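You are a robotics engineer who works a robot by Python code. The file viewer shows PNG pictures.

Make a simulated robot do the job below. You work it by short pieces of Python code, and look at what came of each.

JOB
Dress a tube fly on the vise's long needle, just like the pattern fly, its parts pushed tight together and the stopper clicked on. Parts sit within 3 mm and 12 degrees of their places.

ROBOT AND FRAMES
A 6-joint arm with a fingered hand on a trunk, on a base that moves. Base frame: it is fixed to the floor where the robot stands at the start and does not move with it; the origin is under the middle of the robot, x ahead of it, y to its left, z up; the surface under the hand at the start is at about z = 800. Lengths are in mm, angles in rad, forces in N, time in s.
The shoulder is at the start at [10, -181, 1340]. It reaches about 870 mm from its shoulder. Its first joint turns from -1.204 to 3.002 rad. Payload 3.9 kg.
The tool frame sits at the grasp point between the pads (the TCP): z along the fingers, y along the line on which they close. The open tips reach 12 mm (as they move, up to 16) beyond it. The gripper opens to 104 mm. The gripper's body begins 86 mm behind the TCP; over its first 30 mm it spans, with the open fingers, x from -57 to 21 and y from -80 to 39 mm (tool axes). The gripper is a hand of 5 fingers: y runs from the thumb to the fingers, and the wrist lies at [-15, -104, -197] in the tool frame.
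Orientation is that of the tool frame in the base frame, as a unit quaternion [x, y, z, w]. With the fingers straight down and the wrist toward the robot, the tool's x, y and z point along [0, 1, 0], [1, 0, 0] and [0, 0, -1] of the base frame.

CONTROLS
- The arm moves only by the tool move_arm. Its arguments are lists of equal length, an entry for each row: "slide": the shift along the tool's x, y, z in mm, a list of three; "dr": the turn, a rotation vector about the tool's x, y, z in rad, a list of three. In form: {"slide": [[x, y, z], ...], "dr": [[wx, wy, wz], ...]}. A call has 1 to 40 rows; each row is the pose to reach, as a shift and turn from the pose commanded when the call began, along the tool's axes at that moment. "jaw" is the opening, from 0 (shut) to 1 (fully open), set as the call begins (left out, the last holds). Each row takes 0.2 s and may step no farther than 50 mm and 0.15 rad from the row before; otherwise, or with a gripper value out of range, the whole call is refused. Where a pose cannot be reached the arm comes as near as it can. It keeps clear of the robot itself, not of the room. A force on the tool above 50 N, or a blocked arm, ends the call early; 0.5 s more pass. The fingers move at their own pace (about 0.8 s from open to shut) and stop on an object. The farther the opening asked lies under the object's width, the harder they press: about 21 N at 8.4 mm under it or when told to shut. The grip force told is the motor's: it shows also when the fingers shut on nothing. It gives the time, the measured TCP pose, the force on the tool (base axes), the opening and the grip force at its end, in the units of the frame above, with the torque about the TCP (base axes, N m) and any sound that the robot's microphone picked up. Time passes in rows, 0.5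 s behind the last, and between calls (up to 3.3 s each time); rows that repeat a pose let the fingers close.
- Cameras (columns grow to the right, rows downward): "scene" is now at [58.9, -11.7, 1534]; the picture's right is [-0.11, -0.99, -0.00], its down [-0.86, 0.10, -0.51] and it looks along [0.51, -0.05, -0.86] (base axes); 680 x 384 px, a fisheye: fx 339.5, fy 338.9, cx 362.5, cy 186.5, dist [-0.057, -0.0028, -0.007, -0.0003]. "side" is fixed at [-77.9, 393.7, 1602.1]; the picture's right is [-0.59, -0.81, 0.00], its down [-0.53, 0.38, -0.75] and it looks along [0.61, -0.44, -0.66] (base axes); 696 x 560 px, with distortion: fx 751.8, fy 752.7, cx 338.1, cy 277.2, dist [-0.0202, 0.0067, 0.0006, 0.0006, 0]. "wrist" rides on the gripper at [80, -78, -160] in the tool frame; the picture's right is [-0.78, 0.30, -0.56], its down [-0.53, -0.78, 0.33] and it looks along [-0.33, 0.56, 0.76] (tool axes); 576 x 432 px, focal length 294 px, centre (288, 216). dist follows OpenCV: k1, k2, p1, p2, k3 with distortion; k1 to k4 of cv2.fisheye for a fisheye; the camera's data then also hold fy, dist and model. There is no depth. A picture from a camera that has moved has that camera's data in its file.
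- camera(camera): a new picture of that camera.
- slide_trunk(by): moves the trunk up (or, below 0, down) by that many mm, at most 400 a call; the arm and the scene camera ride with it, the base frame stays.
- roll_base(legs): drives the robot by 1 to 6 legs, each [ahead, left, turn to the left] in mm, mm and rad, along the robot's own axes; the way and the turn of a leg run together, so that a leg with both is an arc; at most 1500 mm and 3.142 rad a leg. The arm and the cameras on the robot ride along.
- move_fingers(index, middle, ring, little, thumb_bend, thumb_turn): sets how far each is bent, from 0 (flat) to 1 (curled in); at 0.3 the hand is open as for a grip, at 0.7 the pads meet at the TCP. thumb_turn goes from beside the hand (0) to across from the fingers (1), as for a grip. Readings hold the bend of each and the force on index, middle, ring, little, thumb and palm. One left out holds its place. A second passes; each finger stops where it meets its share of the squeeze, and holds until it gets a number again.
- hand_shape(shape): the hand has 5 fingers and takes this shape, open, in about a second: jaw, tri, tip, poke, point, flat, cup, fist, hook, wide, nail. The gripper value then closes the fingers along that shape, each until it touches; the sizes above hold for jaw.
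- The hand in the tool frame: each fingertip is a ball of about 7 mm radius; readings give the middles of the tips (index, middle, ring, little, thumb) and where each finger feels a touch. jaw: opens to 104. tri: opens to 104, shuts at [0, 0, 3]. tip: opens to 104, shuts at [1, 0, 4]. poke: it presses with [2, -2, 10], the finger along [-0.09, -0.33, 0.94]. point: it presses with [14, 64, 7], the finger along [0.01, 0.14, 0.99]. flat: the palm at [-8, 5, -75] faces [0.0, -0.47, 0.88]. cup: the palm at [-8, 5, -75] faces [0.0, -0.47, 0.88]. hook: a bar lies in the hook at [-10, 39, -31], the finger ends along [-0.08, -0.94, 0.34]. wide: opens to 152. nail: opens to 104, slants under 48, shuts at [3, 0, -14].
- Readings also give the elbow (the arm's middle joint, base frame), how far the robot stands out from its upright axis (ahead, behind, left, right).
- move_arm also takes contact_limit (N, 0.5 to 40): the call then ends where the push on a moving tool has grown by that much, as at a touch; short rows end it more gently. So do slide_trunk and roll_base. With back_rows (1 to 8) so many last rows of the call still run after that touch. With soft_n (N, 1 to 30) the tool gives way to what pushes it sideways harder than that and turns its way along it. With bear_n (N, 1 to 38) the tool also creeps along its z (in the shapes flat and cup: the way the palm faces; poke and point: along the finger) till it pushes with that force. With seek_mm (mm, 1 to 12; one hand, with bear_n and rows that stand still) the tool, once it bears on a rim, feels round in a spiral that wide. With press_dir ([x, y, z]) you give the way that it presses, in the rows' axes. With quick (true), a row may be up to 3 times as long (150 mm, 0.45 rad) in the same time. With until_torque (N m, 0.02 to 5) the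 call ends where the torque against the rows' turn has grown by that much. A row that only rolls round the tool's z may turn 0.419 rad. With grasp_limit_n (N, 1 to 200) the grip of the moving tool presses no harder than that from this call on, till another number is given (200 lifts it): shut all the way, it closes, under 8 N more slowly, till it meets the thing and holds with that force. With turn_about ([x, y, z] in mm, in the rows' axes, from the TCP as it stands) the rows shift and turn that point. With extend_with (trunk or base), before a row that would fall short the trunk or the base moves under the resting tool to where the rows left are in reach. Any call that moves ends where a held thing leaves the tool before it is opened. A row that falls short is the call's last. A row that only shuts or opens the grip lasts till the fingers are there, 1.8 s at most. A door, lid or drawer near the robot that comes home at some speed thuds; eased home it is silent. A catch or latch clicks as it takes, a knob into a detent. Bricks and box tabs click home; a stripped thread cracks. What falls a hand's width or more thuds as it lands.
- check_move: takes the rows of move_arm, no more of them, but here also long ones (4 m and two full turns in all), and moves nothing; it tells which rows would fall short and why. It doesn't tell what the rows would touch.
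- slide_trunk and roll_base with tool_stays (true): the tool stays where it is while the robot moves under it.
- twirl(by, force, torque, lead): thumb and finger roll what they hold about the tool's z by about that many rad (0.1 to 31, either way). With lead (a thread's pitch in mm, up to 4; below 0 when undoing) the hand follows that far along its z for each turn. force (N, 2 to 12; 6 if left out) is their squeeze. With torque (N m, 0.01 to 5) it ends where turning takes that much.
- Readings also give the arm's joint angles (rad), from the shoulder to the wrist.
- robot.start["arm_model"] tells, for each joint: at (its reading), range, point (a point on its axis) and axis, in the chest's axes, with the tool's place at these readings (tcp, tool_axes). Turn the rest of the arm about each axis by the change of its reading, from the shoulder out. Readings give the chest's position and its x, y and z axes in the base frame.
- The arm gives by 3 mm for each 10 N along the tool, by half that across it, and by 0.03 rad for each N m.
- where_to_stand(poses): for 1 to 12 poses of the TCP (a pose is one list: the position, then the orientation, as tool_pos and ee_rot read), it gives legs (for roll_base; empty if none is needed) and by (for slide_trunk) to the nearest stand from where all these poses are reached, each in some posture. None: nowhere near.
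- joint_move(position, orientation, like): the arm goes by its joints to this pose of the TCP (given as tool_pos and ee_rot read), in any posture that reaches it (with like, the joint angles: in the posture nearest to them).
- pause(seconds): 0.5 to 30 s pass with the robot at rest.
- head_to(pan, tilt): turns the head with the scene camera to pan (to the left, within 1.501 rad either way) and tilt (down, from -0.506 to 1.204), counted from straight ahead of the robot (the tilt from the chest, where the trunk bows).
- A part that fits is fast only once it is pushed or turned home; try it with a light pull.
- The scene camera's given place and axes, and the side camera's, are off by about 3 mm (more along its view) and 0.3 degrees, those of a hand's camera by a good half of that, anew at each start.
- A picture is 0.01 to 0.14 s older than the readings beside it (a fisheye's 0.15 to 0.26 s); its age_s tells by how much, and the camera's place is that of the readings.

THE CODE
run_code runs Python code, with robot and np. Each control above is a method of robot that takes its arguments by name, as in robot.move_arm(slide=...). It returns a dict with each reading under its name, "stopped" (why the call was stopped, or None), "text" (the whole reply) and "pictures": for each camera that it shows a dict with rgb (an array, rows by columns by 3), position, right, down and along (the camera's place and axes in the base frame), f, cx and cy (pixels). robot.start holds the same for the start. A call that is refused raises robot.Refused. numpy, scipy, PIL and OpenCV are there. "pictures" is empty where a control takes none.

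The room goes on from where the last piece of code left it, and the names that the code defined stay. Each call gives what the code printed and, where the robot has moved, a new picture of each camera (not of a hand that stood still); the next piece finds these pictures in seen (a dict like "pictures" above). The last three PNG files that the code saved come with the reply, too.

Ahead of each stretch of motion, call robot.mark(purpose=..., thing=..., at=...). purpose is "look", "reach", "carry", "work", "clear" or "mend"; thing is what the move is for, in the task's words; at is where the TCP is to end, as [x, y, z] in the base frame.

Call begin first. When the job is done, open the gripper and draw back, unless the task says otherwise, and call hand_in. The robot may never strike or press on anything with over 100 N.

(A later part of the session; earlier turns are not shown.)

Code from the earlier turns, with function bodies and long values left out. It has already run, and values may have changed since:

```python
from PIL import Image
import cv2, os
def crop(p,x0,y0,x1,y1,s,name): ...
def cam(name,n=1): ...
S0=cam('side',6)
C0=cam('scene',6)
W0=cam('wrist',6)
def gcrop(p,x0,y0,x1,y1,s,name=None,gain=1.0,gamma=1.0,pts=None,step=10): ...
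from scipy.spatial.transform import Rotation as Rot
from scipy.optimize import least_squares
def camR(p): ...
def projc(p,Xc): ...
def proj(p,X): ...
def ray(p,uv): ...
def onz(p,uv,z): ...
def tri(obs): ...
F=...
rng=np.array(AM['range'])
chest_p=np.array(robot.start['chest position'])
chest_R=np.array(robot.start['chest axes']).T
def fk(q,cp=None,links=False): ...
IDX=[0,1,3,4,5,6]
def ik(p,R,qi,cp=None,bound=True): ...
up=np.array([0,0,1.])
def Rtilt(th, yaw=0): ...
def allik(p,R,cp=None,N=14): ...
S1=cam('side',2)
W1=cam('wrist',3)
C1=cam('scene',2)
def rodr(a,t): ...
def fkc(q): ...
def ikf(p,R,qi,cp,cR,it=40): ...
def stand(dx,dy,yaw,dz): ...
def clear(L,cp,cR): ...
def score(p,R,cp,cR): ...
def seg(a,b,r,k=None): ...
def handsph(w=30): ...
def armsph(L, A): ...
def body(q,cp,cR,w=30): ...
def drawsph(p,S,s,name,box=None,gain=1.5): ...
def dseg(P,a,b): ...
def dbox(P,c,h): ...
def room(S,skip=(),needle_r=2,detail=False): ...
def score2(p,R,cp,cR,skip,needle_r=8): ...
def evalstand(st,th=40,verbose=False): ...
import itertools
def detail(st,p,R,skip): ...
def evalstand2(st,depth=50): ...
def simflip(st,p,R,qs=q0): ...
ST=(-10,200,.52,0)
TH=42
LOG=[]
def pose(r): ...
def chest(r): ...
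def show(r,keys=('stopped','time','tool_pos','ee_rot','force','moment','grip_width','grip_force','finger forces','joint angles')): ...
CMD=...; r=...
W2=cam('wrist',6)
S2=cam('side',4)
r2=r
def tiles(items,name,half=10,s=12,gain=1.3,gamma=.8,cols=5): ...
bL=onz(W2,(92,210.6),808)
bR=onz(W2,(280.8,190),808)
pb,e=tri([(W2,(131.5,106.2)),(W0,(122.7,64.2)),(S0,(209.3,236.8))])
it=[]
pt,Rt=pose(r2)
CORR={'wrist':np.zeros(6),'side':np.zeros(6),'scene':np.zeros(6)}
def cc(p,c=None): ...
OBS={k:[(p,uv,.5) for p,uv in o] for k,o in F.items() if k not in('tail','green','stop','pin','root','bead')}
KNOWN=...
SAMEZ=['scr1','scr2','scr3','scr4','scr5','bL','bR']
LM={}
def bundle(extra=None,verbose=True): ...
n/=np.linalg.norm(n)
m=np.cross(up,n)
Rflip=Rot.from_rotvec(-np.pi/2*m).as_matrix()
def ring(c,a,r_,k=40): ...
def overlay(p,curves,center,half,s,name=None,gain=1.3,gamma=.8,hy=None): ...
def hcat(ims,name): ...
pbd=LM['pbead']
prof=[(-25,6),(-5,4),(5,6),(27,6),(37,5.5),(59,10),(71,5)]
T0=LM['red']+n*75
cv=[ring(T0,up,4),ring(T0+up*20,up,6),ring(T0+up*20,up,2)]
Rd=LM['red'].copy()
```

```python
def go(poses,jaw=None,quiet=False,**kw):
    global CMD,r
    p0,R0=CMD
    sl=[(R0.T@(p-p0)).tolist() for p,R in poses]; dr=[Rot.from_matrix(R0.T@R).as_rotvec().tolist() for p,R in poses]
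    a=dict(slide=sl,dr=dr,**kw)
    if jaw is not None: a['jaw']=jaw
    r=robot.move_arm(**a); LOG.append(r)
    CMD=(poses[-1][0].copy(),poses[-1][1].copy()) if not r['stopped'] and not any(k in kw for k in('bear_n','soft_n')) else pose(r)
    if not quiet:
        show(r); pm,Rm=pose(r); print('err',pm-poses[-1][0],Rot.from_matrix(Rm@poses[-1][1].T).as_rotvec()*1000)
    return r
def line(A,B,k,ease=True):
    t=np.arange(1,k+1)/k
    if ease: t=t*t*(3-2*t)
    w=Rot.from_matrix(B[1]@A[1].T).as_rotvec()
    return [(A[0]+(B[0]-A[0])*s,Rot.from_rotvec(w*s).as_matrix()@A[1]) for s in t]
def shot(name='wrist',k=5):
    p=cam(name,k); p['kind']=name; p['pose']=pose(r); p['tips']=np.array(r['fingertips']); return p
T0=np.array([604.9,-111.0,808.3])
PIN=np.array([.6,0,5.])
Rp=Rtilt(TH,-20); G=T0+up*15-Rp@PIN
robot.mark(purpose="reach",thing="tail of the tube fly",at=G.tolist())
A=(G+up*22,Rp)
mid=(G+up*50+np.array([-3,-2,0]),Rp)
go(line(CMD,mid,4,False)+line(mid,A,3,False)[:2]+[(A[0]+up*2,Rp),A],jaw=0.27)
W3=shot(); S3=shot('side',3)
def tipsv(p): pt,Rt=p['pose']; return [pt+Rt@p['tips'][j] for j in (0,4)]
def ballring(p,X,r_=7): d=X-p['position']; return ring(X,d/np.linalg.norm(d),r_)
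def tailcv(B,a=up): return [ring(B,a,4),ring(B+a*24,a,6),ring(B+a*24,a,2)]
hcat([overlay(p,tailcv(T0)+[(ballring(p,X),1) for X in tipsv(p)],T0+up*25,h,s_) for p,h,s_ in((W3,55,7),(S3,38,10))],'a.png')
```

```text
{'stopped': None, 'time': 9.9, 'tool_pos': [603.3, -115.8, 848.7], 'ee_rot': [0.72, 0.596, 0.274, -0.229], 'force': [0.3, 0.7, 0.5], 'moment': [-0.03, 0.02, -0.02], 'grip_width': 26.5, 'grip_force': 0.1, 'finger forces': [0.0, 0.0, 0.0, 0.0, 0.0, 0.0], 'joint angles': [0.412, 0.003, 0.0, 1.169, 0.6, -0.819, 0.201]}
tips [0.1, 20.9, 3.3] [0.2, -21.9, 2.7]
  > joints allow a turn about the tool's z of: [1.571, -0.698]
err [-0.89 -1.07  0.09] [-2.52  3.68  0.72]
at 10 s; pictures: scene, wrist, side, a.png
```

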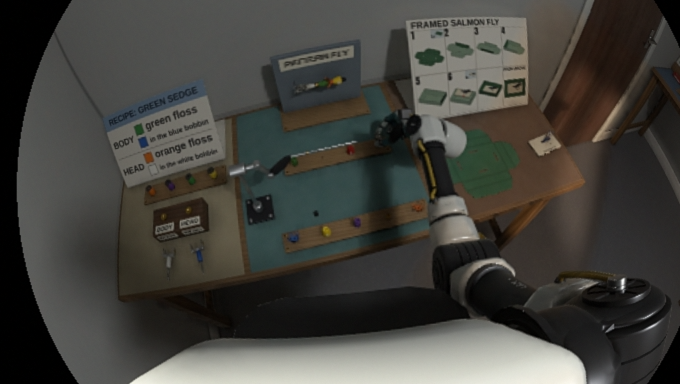

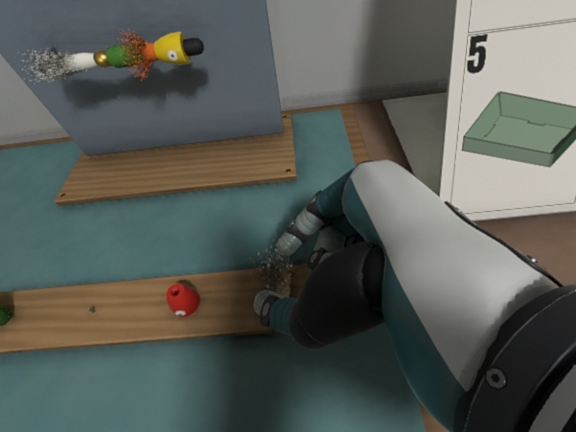

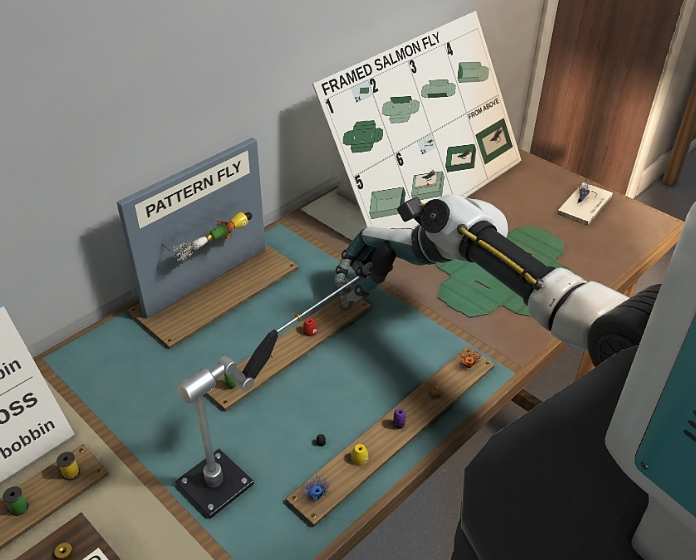

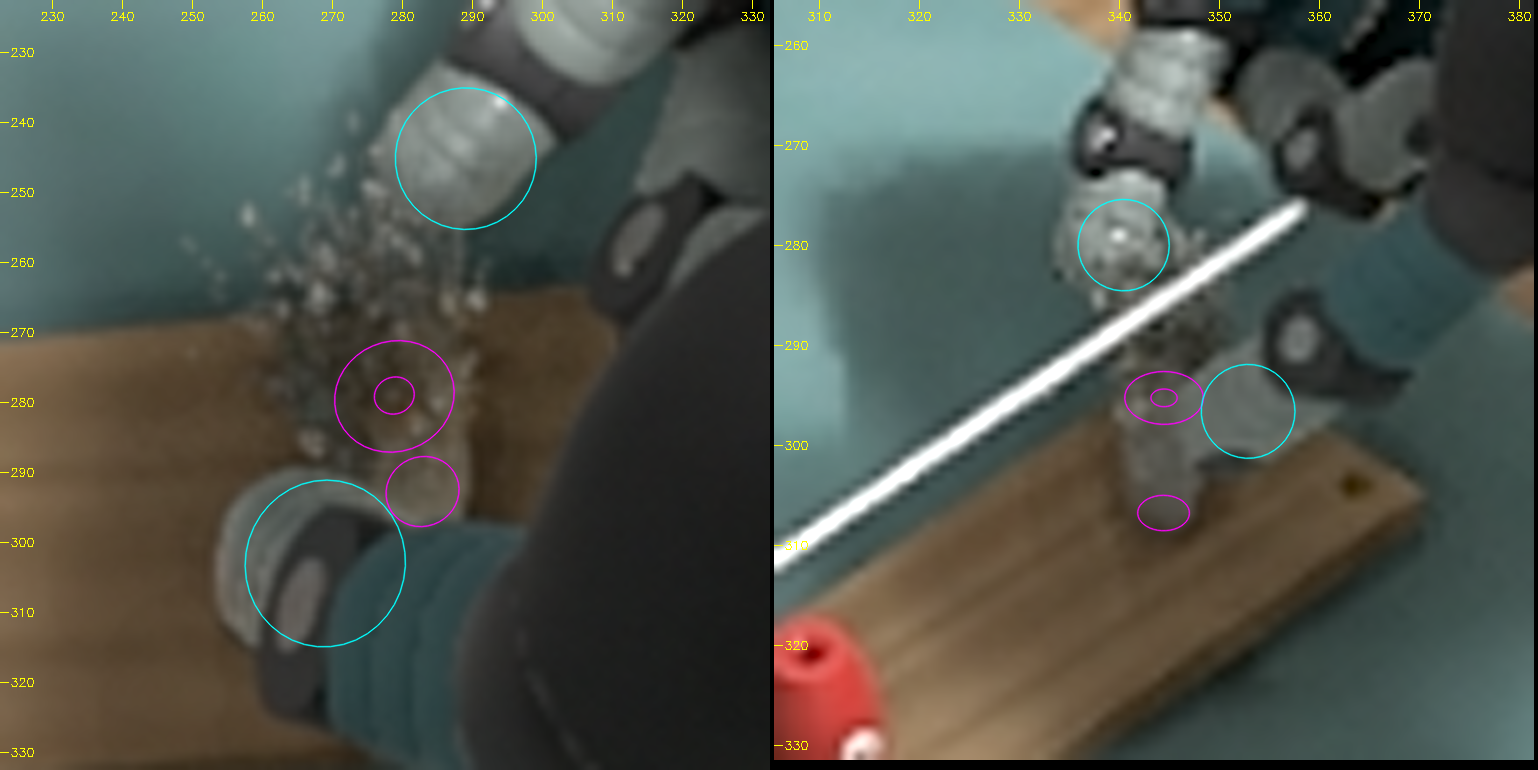

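```python
def lmt(p,names,name='a.png',**k):
    q=cc(p); it=[]
    for nm in names:
        u=proj(q,LM[nm])
        if (LM[nm]-q['position'])@q['along']>0 and 2<u[0]<p['rgb'].shape[1]-2 and 2<u[1]<p['rgb'].shape[0]-2: it.append((p,u,nm))
    tiles(it,name,**k)
lmt(W3,LM.keys(),half=12,s=10,gain=1.5)
overlay(W3,tailcv(T0),T0+up*20,28,16,'b.png',gain=2.6,gamma=1);
```

```text
at 10 s; pictures: a.png, b.png
```

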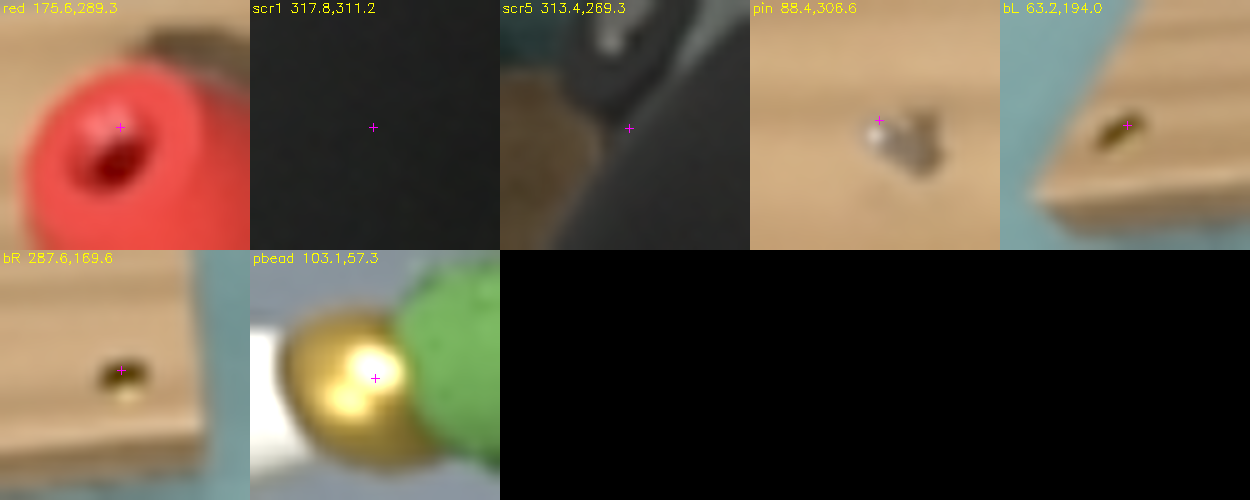

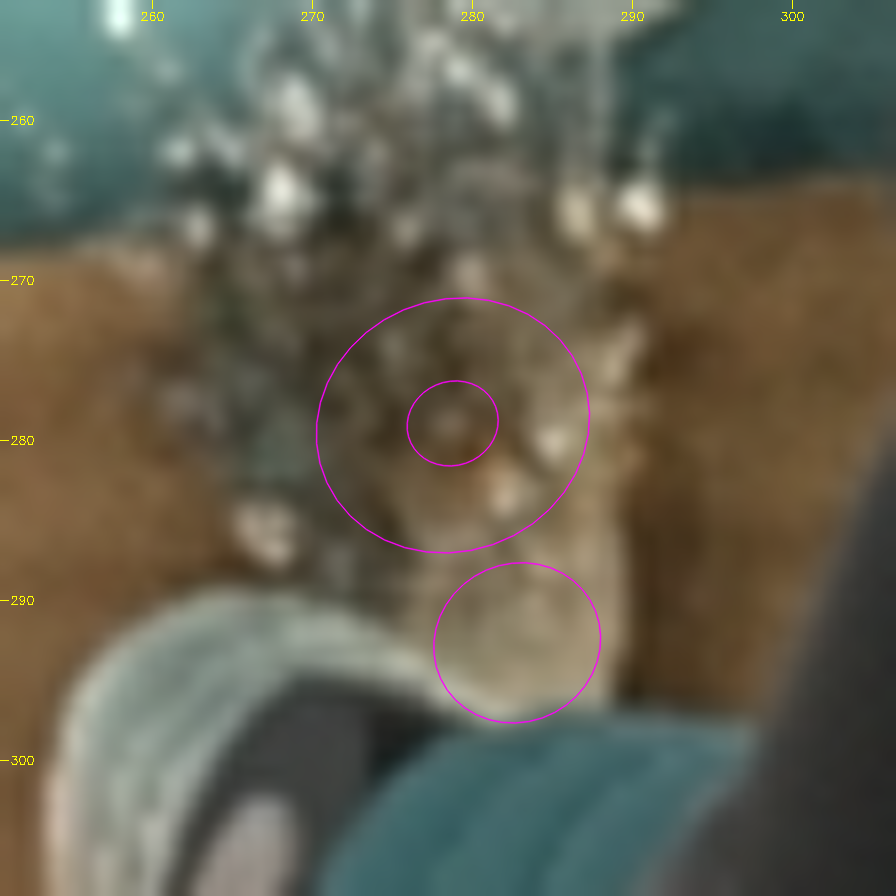

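```python
for k,uv in {'red':(174.6,291.5),'pin':(88.0,308.0),'bL':(62.7,194.9),'bR':(287.9,170.6),'pbead':(101.6,58.4)}.items(): OBS[k].append((W3,uv,.6))
KNOWN.append((W3,tipsv(W3)[0],(288.7,244.5),1.))
bundle(verbose=False)
T0=LM['red']+n*75; T0[2]=808.3; print(T0,LM['red'],LM['pin'],LM['scr1'])
```

```text
wrist [1.44 0.35 0.34] [ 1.72  0.18 -0.83]
side [ 0.43  0.4  -1.27] [-2.74  0.36 -1.51]
scene [ 1.16  0.79 -3.4 ] [ 4.31 -1.77  0.18]
sd wrist [0.66 0.66 1.13 1.93 1.98 2.05] cost 11.635738512977433
[ 603.84 -111.49  808.3 ] [591.77 -37.47 830.86] [579.34  36.2  815.55] [ 591.72 -138.22  808.61]
at 10 s; pictures: none, as the robot has not moved
```

```python
T0=(T0+np.array([604.9,-111.0,808.3]))/2
PIN=np.array([.1,.2,3.3])
ERR=pose(r)[0]-CMD[0]
G=T0+up*15-Rp@PIN-ERR*.8
go(line(CMD,(G,Rp),4),quiet=True)
print(pose(r)[0]+pose(r)[1]@PIN-T0, r['force'])
go([CMD],jaw=0,grasp_limit_n=12)
W4=shot(); S4=shot('side',3)
hcat([overlay(p,tailcv(T0)+[(ballring(p,X),1) for X in tipsv(p)],T0+up*22,h,s_,gain=1.8) for p,h,s_ in((W4,45,8),(S4,30,12))],'a.png')
```

```text
[ 0.64  1.15 15.61] [0.3, 0.0, 0.0]
{'stopped': None, 'time': 12.7, 'tool_pos': [604.5, -112.4, 826.8], 'ee_rot': [0.72, 0.595, 0.275, -0.228], 'force': [0.0, -0.3, 1.4], 'moment': [0.01, -0.01, -0.02], 'grip_width': 6.1, 'grip_force': 5.0, 'finger forces': [5.2, 0.1, 0.1, 0.0, 5.3, 0.1], 'joint angles': [0.433, 0.002, 0.0, 1.07, 0.646, -0.754, 0.136]}
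tips [0.9, 9.2, 3.9] [-0.3, -11.2, 2.7]
  > mean force: [-0.23, 0.14, 0.26]
  > touch: [[-1.2, 5.4, 2.5], -, -, -, [-1.2, -5.7, 1.1]]
  > joints allow a turn about the tool's z of: [1.396, -0.524]
err [0.04 0.19 1.18] [-2.22  1.51 -1.73]
at 13 s; pictures: scene, wrist, side, a.png
```

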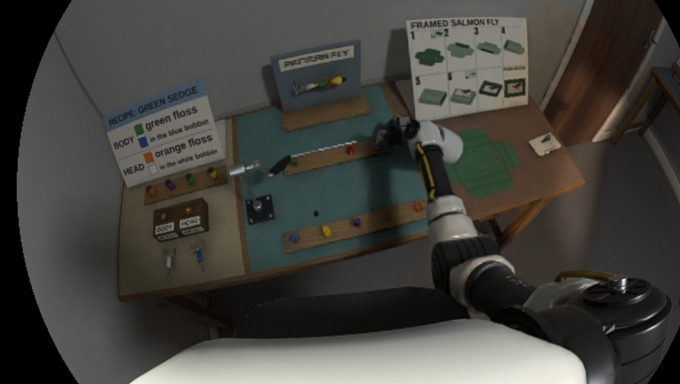

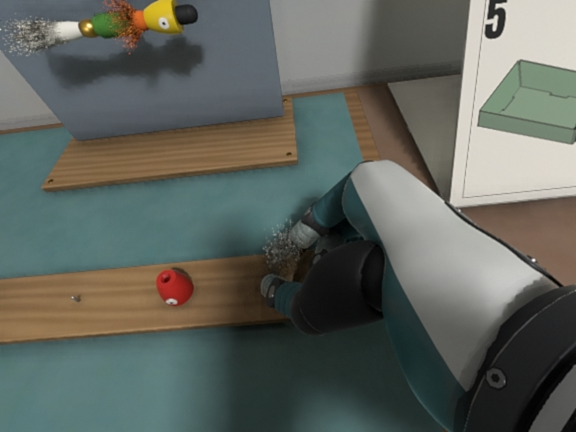

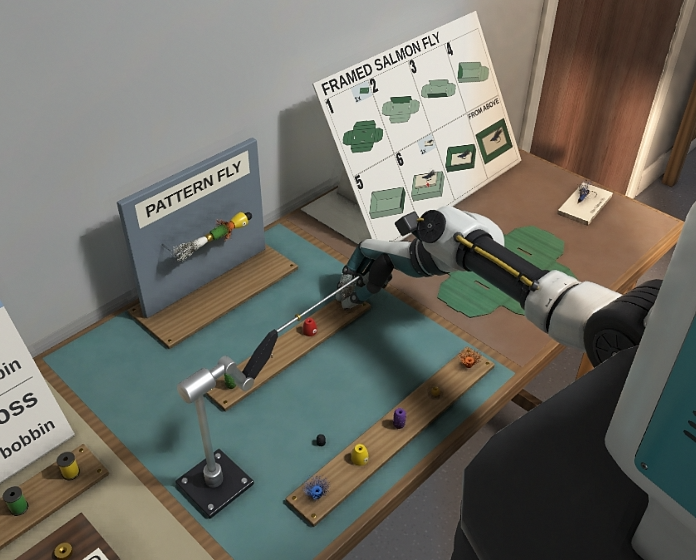

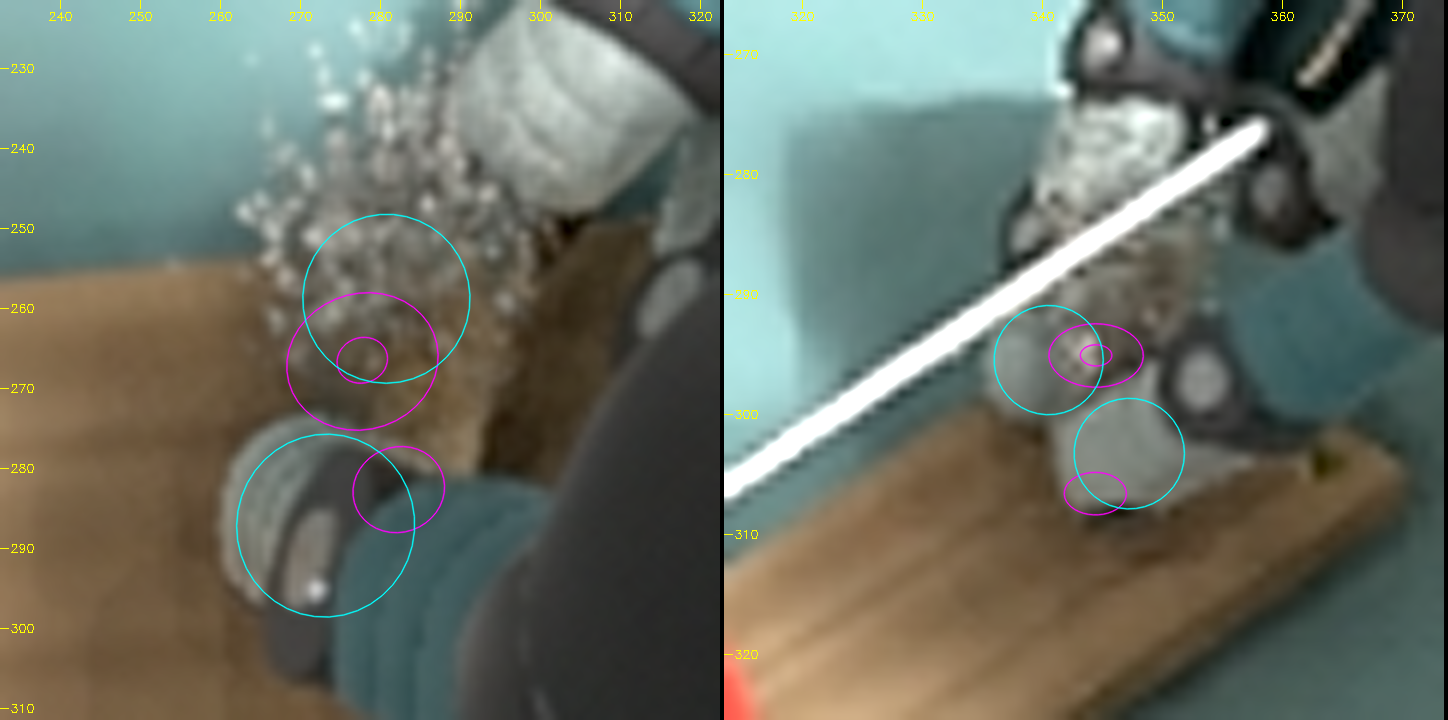

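```python
x=robot.camera(camera='wrist'); print(x.keys()); print(x['text'])
W4b=shot(k=8); S4b=shot('side',4)
ax=lambda B,a=up:np.array([B,B+a*55])
hcat([overlay(p,[ax(T0),(T0+up*24,2),(T0+up*50,2)],T0+up*25,h,s_,gain=g) for p,h,s_,g in((W3,36,10,1.8),(W4b,36,10,1.8))],'a.png')
hcat([overlay(p,[ax(T0),(T0+up*24,2),(T0+up*50,2)],T0+up*25,h,s_,gain=g) for p,h,s_,g in((S2,24,14,1.8),(S4b,24,14,1.8))],'b.png')
```

```text
dict_keys(['stopped', 'text', 'taken', 'pictures'])
taken
at 13 s; pictures: a.png, b.png
```

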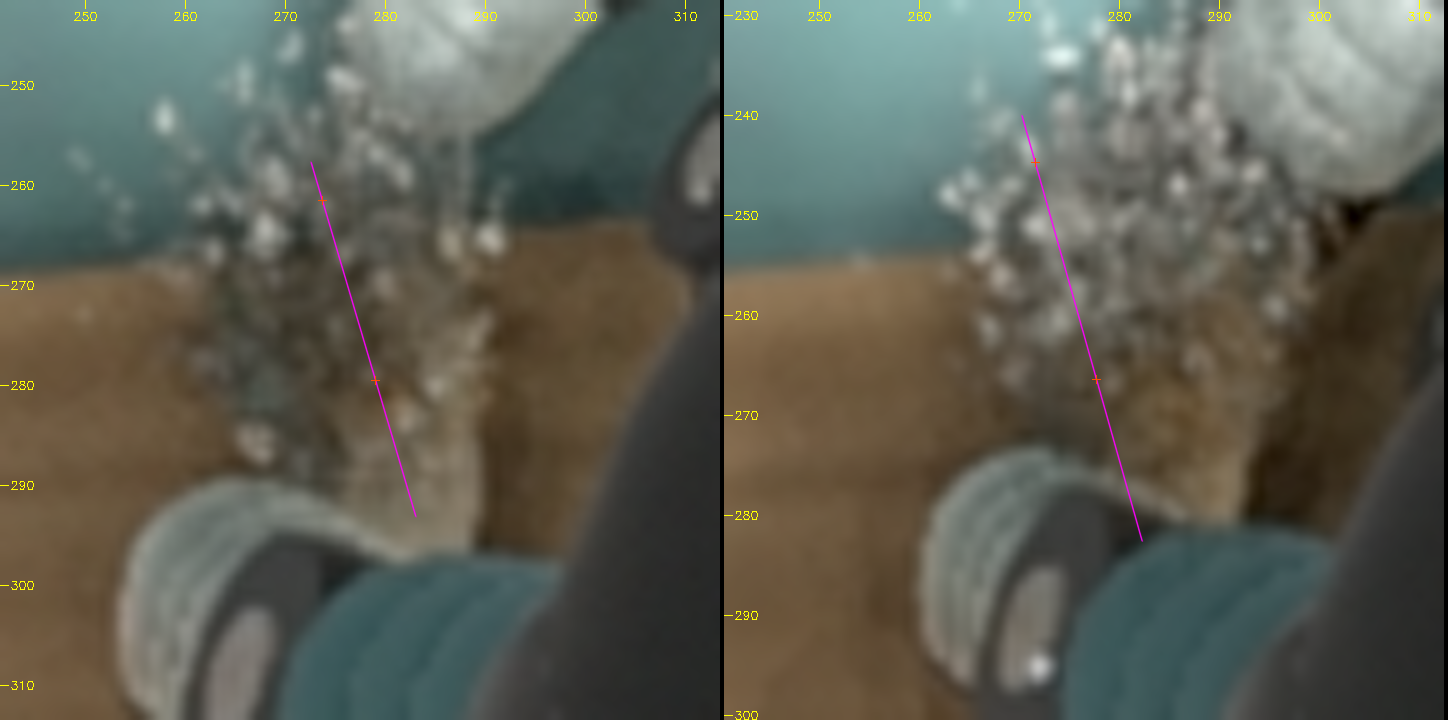

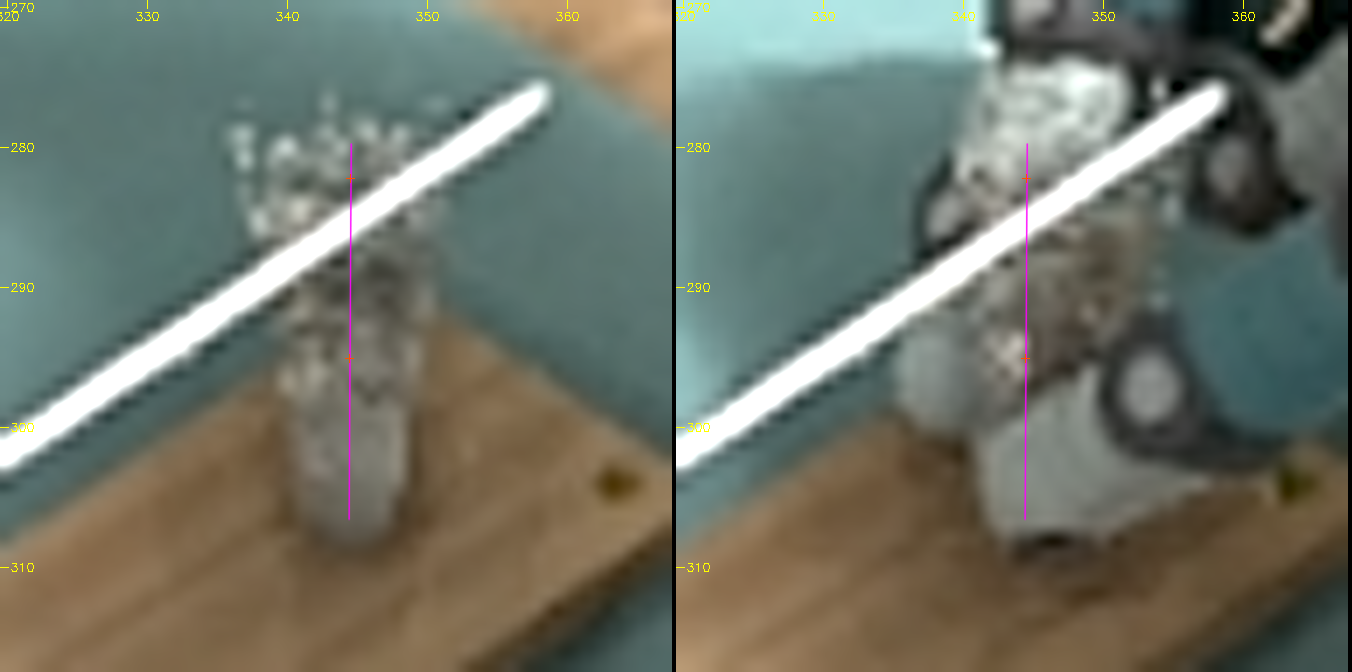

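```python
r=robot.pause(seconds=0.6); print(r['text'])
```

```text
time: 13.3
tool_pos: [604.6, -112.5, 826.7]
ee_rot: [0.72, 0.595, 0.275, -0.228]
force: [1.4, 0.2, -0.4]
mean force: [0.36, 0.25, 0.07]
moment: [0.01, 0.03, 0.02]
grip_width: 7.5
grip_force: 5.2
shape: tip
bend: [0.68, 1.0, 1.0, 1.0, 0.66, 1.0]
finger forces: [4.6, 0.1, 0.1, 0.0, 4.4, 0.1]
fingertips: [[0.9, 9.2, 3.9], [-8.2, -3.4, -57.2], [-24.5, -6.1, -63.7], [-35.7, -7.2, -69.9], [0.2, -12.1, 2.9]]
touch: [[-1.1, 5.1, 2.1], -, -, -, [-0.6, -6.1, 2.3]]
joint angles: [0.433, 0.002, 0.0, 1.07, 0.646, -0.754, 0.136]
elbow: [173.3, -185.3, 1053.2]
trunk travel left (down, up): [-442.0, 15.0]
robot x, y, heading: [-3.9, -1.8, 0.001]
stands out: [637.0, 284.0, 284.0, 289.0]
chest position: [-27.3, -3.2, 1339.7]
chest axes: [[1.0, 0.0, -0.0022], [0.0, 1.0, 0.0019], [0.0022, -0.0019, 1.0]]
head pan, tilt: [-0.112, 1.035]
at 13 s; pictures: scene, wrist, side
```

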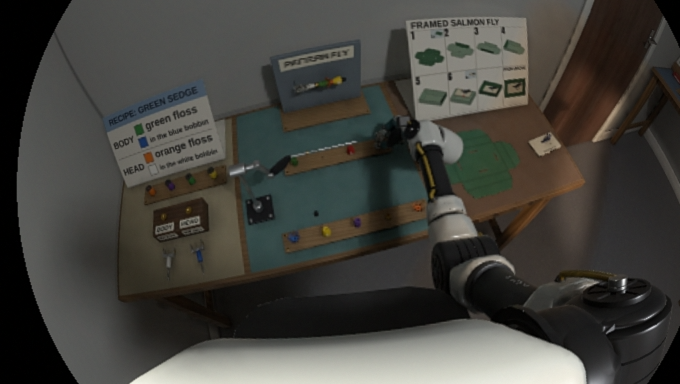

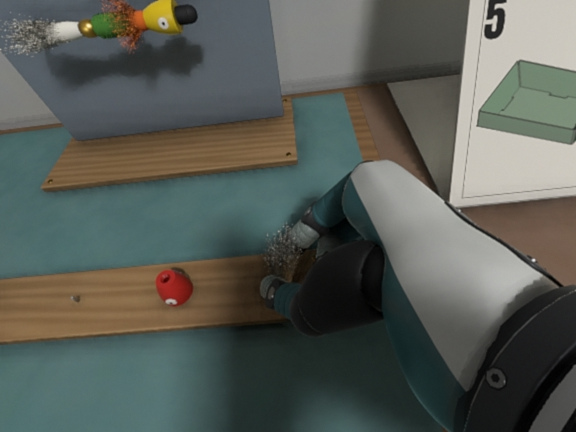

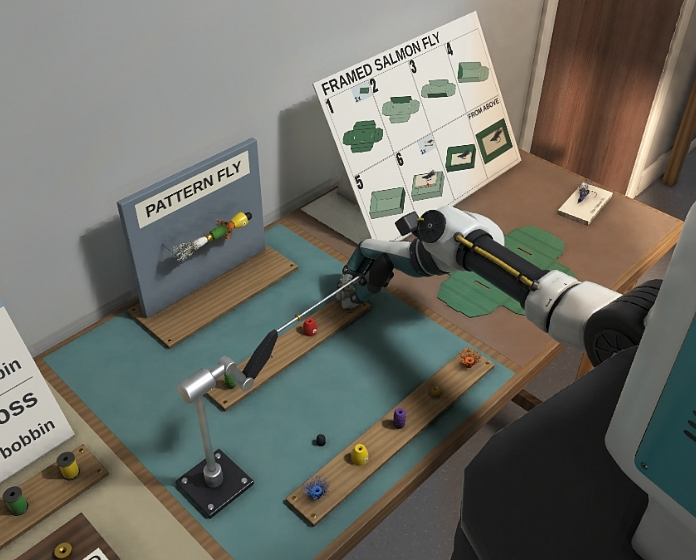

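```python
W4c=shot(k=4)
hcat([overlay(p,[ax(T0)],T0+up*25,36,9,gain=1.8) for p in (W4b,W4c)],'a.png')
TIP=LM['tip'].copy(); COL=LM['collar'].copy(); print(TIP,COL)
qnow=np.array(r['joint angles'])
def qscore(q,L,cp,cR,e=0,skip=()):
    mg=np.minimum(q-rng[:,0],rng[:,1]-q)[IDX].min()
    H,Ar=body(q,cp,cR,15)
    return np.array([mg,(clear(L,cp,cR)-180)/150,-q[5]-.15,q[3]-.4,room(Ar,skip)/100,room(H,skip)/70,.9-e])
def rollsim(p,R,q):
    S=[];Q=[]
    for t in np.linspace(0,1,9):
        cp,cR=stand(*(np.array(ST)*t)); q,e,mg,L=ikf(p,R,q,cp,cR); S.append(qscore(q,L,cp,cR,e));Q.append(q)
    return np.min(S,0),Q
Rn=Rflip@Rtilt(TH,-55)
out=[]
for s_ in (0,.2,.4,.6,.8,1):
    R=Rot.from_rotvec(Rot.from_matrix(Rn@Rp.T).as_rotvec()*s_).as_matrix()@Rp
    for p in itertools.product((500,550,600),(-100,-150,-210),(900,950,1000)):
        p=np.array(p,float); q=qnow
        for A in line(CMD,(p,R),5,False): q,e,mg,L=ikf(A[0],A[1],q,chest_p,chest_R)
        sc,Q=rollsim(p,R,q); out.append((round(sc.min(),2),s_,p,sc,Q[0][IDX],Q[-1][IDX]))
out.sort(key=lambda x:-x[0])
for o in out[:10]: print(*o)
```

```text
[487.35 -46.25 984.98] [469.09  57.41 987.2 ]
0.32 0 [ 600. -210.  900.] [0.32 0.89 0.42 0.45 1.62 1.07 0.89] [ 0.41  0.22  1.29  0.8  -0.96  0.23] [-0.25  1.2   0.85  2.54 -0.68 -0.5 ]
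0.22 0 [ 600. -150.  900.] [0.27 0.64 0.22 0.76 1.45 0.88 0.88] [ 0.39  0.09  1.35  0.63 -0.96  0.29] [-0.42  1.26  1.16  2.59 -0.41 -0.41]
0.17 0.8 [ 600. -210.  900.] [0.36 0.17 0.33 0.66 0.42 0.52 0.85] [ 0.2  -0.04  1.06 -2.1  -0.48  1.89] [-0.41  0.79  1.18 -1.31 -0.79  2.25]
0.16 1 [ 600. -210.  950.] [0.33 0.16 0.57 0.63 0.47 0.67 0.85] [ 0.23 -0.07  1.03 -2.37 -0.72  1.89] [-0.35  0.75  1.18 -1.44 -1.03  2.05]
0.09 0.6 [ 600. -210.  900.] [0.32 0.09 0.16 0.82 0.79 0.24 0.85] [ 0.19 -0.08  1.22 -1.19 -0.31  1.14] [-0.58  0.99  1.27 -1.08 -0.58  2.48]
0.09 1 [ 600. -210.  900.] [0.35 0.29 0.69 0.37 0.09 0.46 0.86] [ 0.3  -0.05  0.77 -2.48 -0.86  2.07] [-0.22  0.65  0.94 -1.65 -1.01  2.22]
0.06 0 [ 600. -100.  900.] [0.37 0.45 0.06 0.95 0.98 0.76 0.86] [ 0.39 -0.03  1.35  0.5  -0.95  0.32] [-0.47  1.25  1.39  2.26 -0.21 -0.05]
0.04 1 [ 550. -210.  900.] [0.34 0.04 0.66 0.61 0.15 0.43 0.86] [ 0.11 -0.06  1.01 -2.46 -0.81  2.02] [-0.4   0.65  1.11 -1.57 -1.09  2.18]
0.02 1 [ 600. -150.  950.] [0.22 0.02 0.63 0.56 0.07 0.04 0.86] [ 0.25 -0.18  0.96 -2.45 -0.8   1.86] [-0.28  0.63  1.25 -1.48 -1.04  1.9 ]
-0.01 0.8 [ 600. -150.  900.] [ 0.24 -0.01  0.4   0.62  0.26  0.39  0.85] [ 0.21 -0.16  1.02 -2.19 -0.55  1.87] [-0.34  0.67  1.27 -1.3  -0.83  2.05]
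at 13 s; pictures: a.png
```

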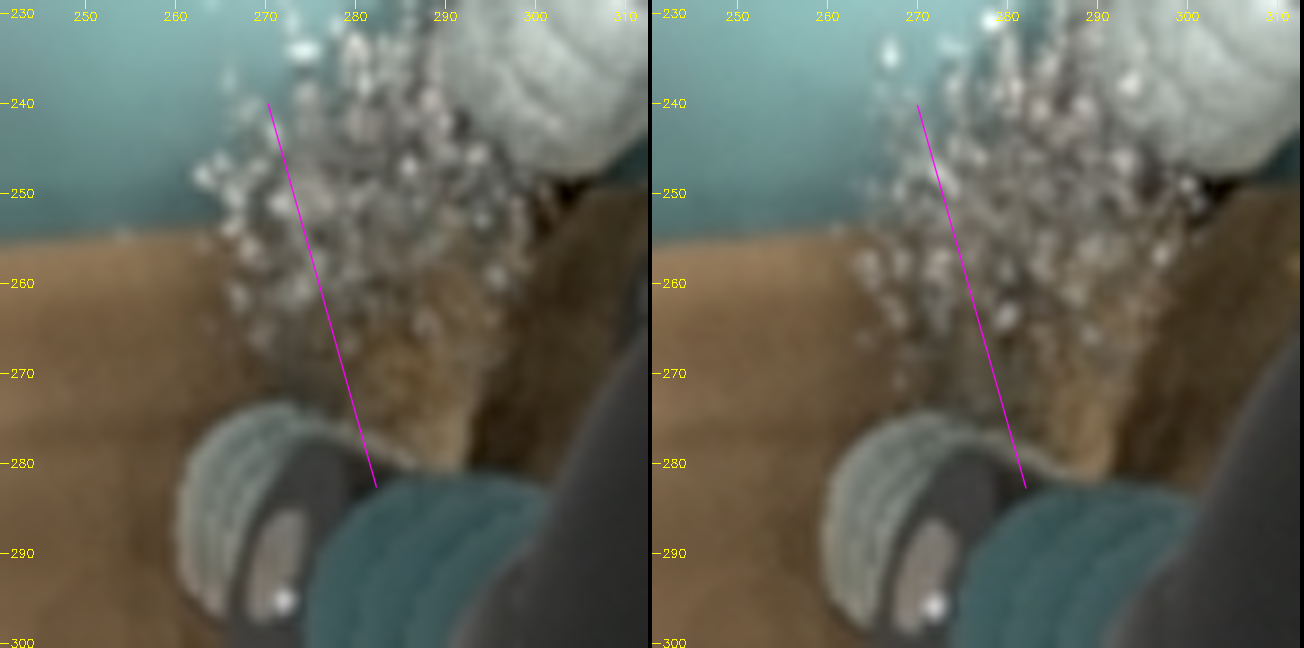

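```python
from scipy.interpolate import CubicSpline, PchipInterpolator
def fkw(q,cp,cR):
    a,B,L,A=fkc(q); return cp+cR@a,cR@B,cp+L@cR.T
def dense_cart(P,q,cp,cR,k=12):
    out=[]
    for A,B in zip(P[:-1],P[1:]):
        for X in line(A,B,k,False):
            q,e,mg,L=ikf(X[0],X[1],q,cp,cR); out.append(q.copy())
    return out
def bez(C,k=120):
    from math import comb
    C=np.array(C); N=len(C)-1; t=np.linspace(0,1,k)[:,None]
    return sum(comb(N,i)*t**i*(1-t)**(N-i)*C[i] for i in range(N+1))
def retime(Q,cp,cR,v=32.,w=.11,jq=.2,slow0=0,slow1=0,v0=5.,v1=4.):
    # rows from a dense joint path, easing in and out
    P=[fkw(q,cp,cR) for q in Q]
    dp=np.array([np.linalg.norm(a[0]-b[0]) for a,b in zip(P[1:],P[:-1])])
    da=np.array([np.linalg.norm(Rot.from_matrix(a[1]@b[1].T).as_rotvec()) for a,b in zip(P[1:],P[:-1])])
    dq=np.abs(np.diff(Q,axis=0)).max(1)
    u=np.maximum(np.maximum(dp/v,da/w),dq/jq)+1e-9; s=np.cumsum(u)-u/2; S=u.sum()
    sp=np.minimum(1,np.minimum(np.sqrt((v0/v)**2+.45*np.maximum(0,s-slow0/v)),np.sqrt((v1/v)**2+.4*np.maximum(0,S-s-slow1/v))))
    T=np.r_[0,np.cumsum(u/sp)]; N=int(np.ceil(T[-1])); tt=np.linspace(0,T[-1],N+1)[1:]
    Qr=np.array([np.interp(tt,T,np.array(Q)[:,j]) for j in range(7)]).T
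    return [fkw(q,cp,cR)[:2] for q in Qr],Qr
def report(Qr,cp,cR,skip=(),every=2,needle_r=2):
    for i,q in enumerate(Qr):
        if i%every and i!=len(Qr)-1: continue
        p,R,L=fkw(q,cp,cR); H,Ar=body(q,cp,cR,20); a=room(Ar,skip,needle_r,detail=True);h=room(H,skip,needle_r,detail=True)
        print(i,p.round(),q[IDX],'torso',round(clear(L,cp,cR)),'arm',min(a,key=a.get),min(a.values()),'hand',min(h,key=h.get),min(h.values()))
def check(poses):
    p0,R0=CMD
    x=robot.check_move(slide=[(R0.T@(p-p0)).tolist() for p,R in poses],dr=[Rot.from_matrix(R0.T@R).as_rotvec().tolist() for p,R in poses]); print(x['text'])
cp,cR=chest(r)
qa=ikf(*CMD,qnow,cp,cR)[0]
Ql=dense_cart([CMD,(CMD[0]+up*22,CMD[1])],qa,cp,cR)
q1=ikf(CMD[0]+up*70,CMD[1],Ql[-1],cp,cR)[0]
P1=(np.array([595.,-210,955]),Rn)
q3=ikf(*P1,np.array([.23,-.07,0,1.03,-2.37,-.72,1.89]),cp,cR)[0]
q2=(q1+q3)/2+np.array([-.1,.22,0,.35,0,0,0])
Q=[qa]+Ql+list(bez([Ql[-1],q1,q2,q3])[1:])
rows,Qr=retime(Q,cp,cR,slow0=8); report(Qr,cp,cR,('tail',)); check(rows[:40])
```

```text
0 [ 604. -113.  830.] [ 0.43  0.01  1.08  0.65 -0.76  0.14] torso 266 arm table 92.4 hand table 19.3
2 [ 604. -113.  847.] [ 0.42  0.    1.15  0.62 -0.8   0.19] torso 262 arm needle 97.4 hand table 35.4
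4 [ 604. -147.  862.] [ 0.39  0.02  1.25  0.44 -0.86  0.32] torso 259 arm needle 108.8 hand table 50.2
6 [ 600. -204.  866.] [ 0.36  0.04  1.31  0.18 -0.86  0.47] torso 257 arm needle 118.8 hand table 53.9
8 [ 594. -258.  876.] [ 0.33  0.05  1.34 -0.09 -0.86  0.63] torso 254 arm needle 125.1 hand table 62.6
10 [ 587. -304.  894.] [ 0.3   0.06  1.36 -0.36 -0.85  0.78] torso 251 arm needle 128.7 hand table 78.2
12 [ 580. -339.  918.] [ 0.27  0.06  1.36 -0.65 -0.83  0.94] torso 248 arm needle 130.1 hand table 100.0
14 [ 575. -358.  946.] [ 0.25  0.06  1.35 -0.96 -0.81  1.11] torso 242 arm needle 129.2 hand needle 122.5
16 [ 573. -357.  972.] [ 0.23  0.05  1.32 -1.3  -0.79  1.29] torso 235 arm needle 126.2 hand needle 100.3
18 [ 579. -328.  987.] [ 0.21  0.02  1.26 -1.68 -0.76  1.5 ] torso 224 arm parts 99.8 hand needle 61.6
20 [ 588. -273.  980.] [ 0.2  -0.03  1.17 -2.05 -0.73  1.7 ] torso 210 arm parts 71.2 hand needle 22.8
22 [ 593. -230.  964.] [ 0.2  -0.06  1.11 -2.27 -0.71  1.82] torso 201 arm needle 57.1 hand needle 29.8
24 [ 595. -210.  955.] [ 0.2  -0.07  1.08 -2.36 -0.71  1.86] torso 197 arm needle 51.5 hand needle 42.4
every row is in reach
fingertips at the last pose, as now bent (base frame): [[603.0, -211.0, 960.0], [552.0, -180.0, 978.0], [537.0, -188.0, 985.0], [528.0, -194.0, 991.0], [590.0, -213.0, 944.0]]
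at 13 s; pictures: scene, wrist, side
```

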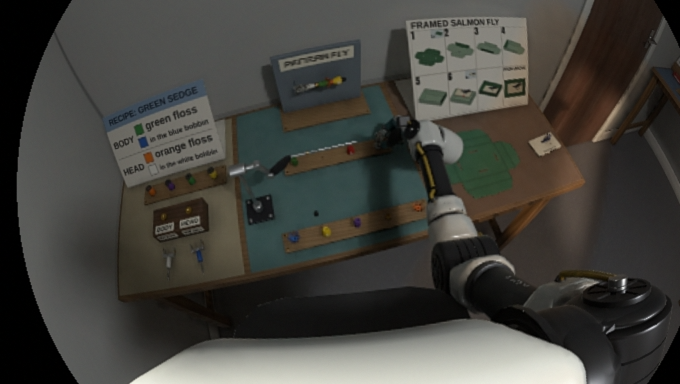

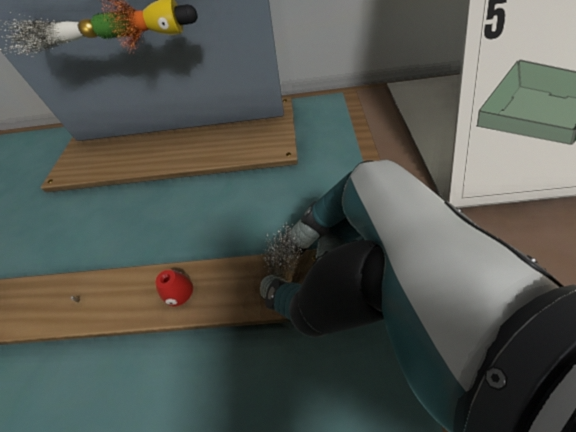

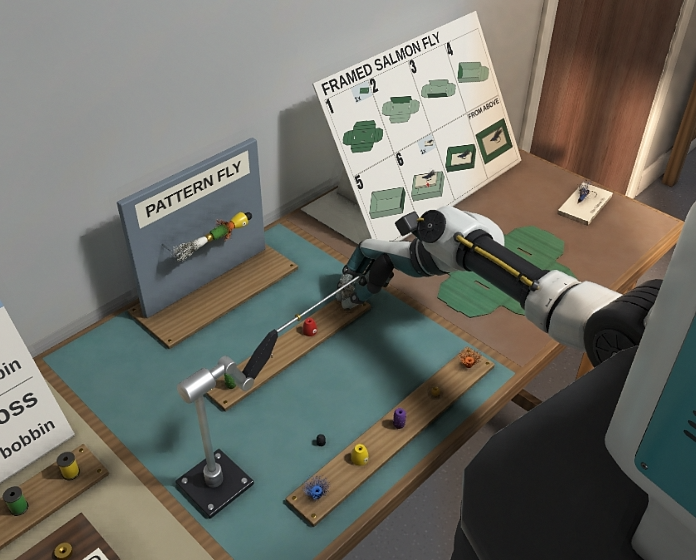

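```python
robot.mark(purpose="carry",thing="tail of the tube fly",at=(TIP+n*20).tolist())
p0,R0=CMD
go([(p0+up*z,R0) for z in (2,6,11,18,26,34,38)])
W5=shot(k=8); S5=shot('side',4); C5=shot('scene',3)
pt,Rt=pose(r); B=pt+Rt@PIN-up*15
hcat([overlay(p,[ax(B),(B+up*24,2)],B+up*25,h,s_,gain=1.7) for p,h,s_ in ((W5,40,9),(S5,30,12))],'a.png')
```

```text
{'stopped': None, 'time': 15.1, 'tool_pos': [604.1, -112.1, 862.8], 'ee_rot': [0.72, 0.595, 0.274, -0.228], 'force': [-0.6, -0.4, -1.0], 'moment': [-0.05, 0.01, 0.02], 'grip_width': 8.1, 'grip_force': 6.0, 'finger forces': [4.4, 0.1, 0.1, 0.0, 4.4, 0.0], 'joint angles': [0.405, -0.005, 0.0, 1.227, 0.565, -0.857, 0.241]}
tips [0.9, 9.2, 3.9] [0.2, -12.1, 2.9]
  > touch: [[-1.0, 4.8, 1.6], -, -, -, [-0.9, -6.1, 2.3]]
  > joints allow a turn about the tool's z of: [1.571, -0.873]
err [-0.36  0.49 -0.82] [-3.41  2.95 -1.27]
at 15 s; pictures: scene, wrist, side, a.png
```

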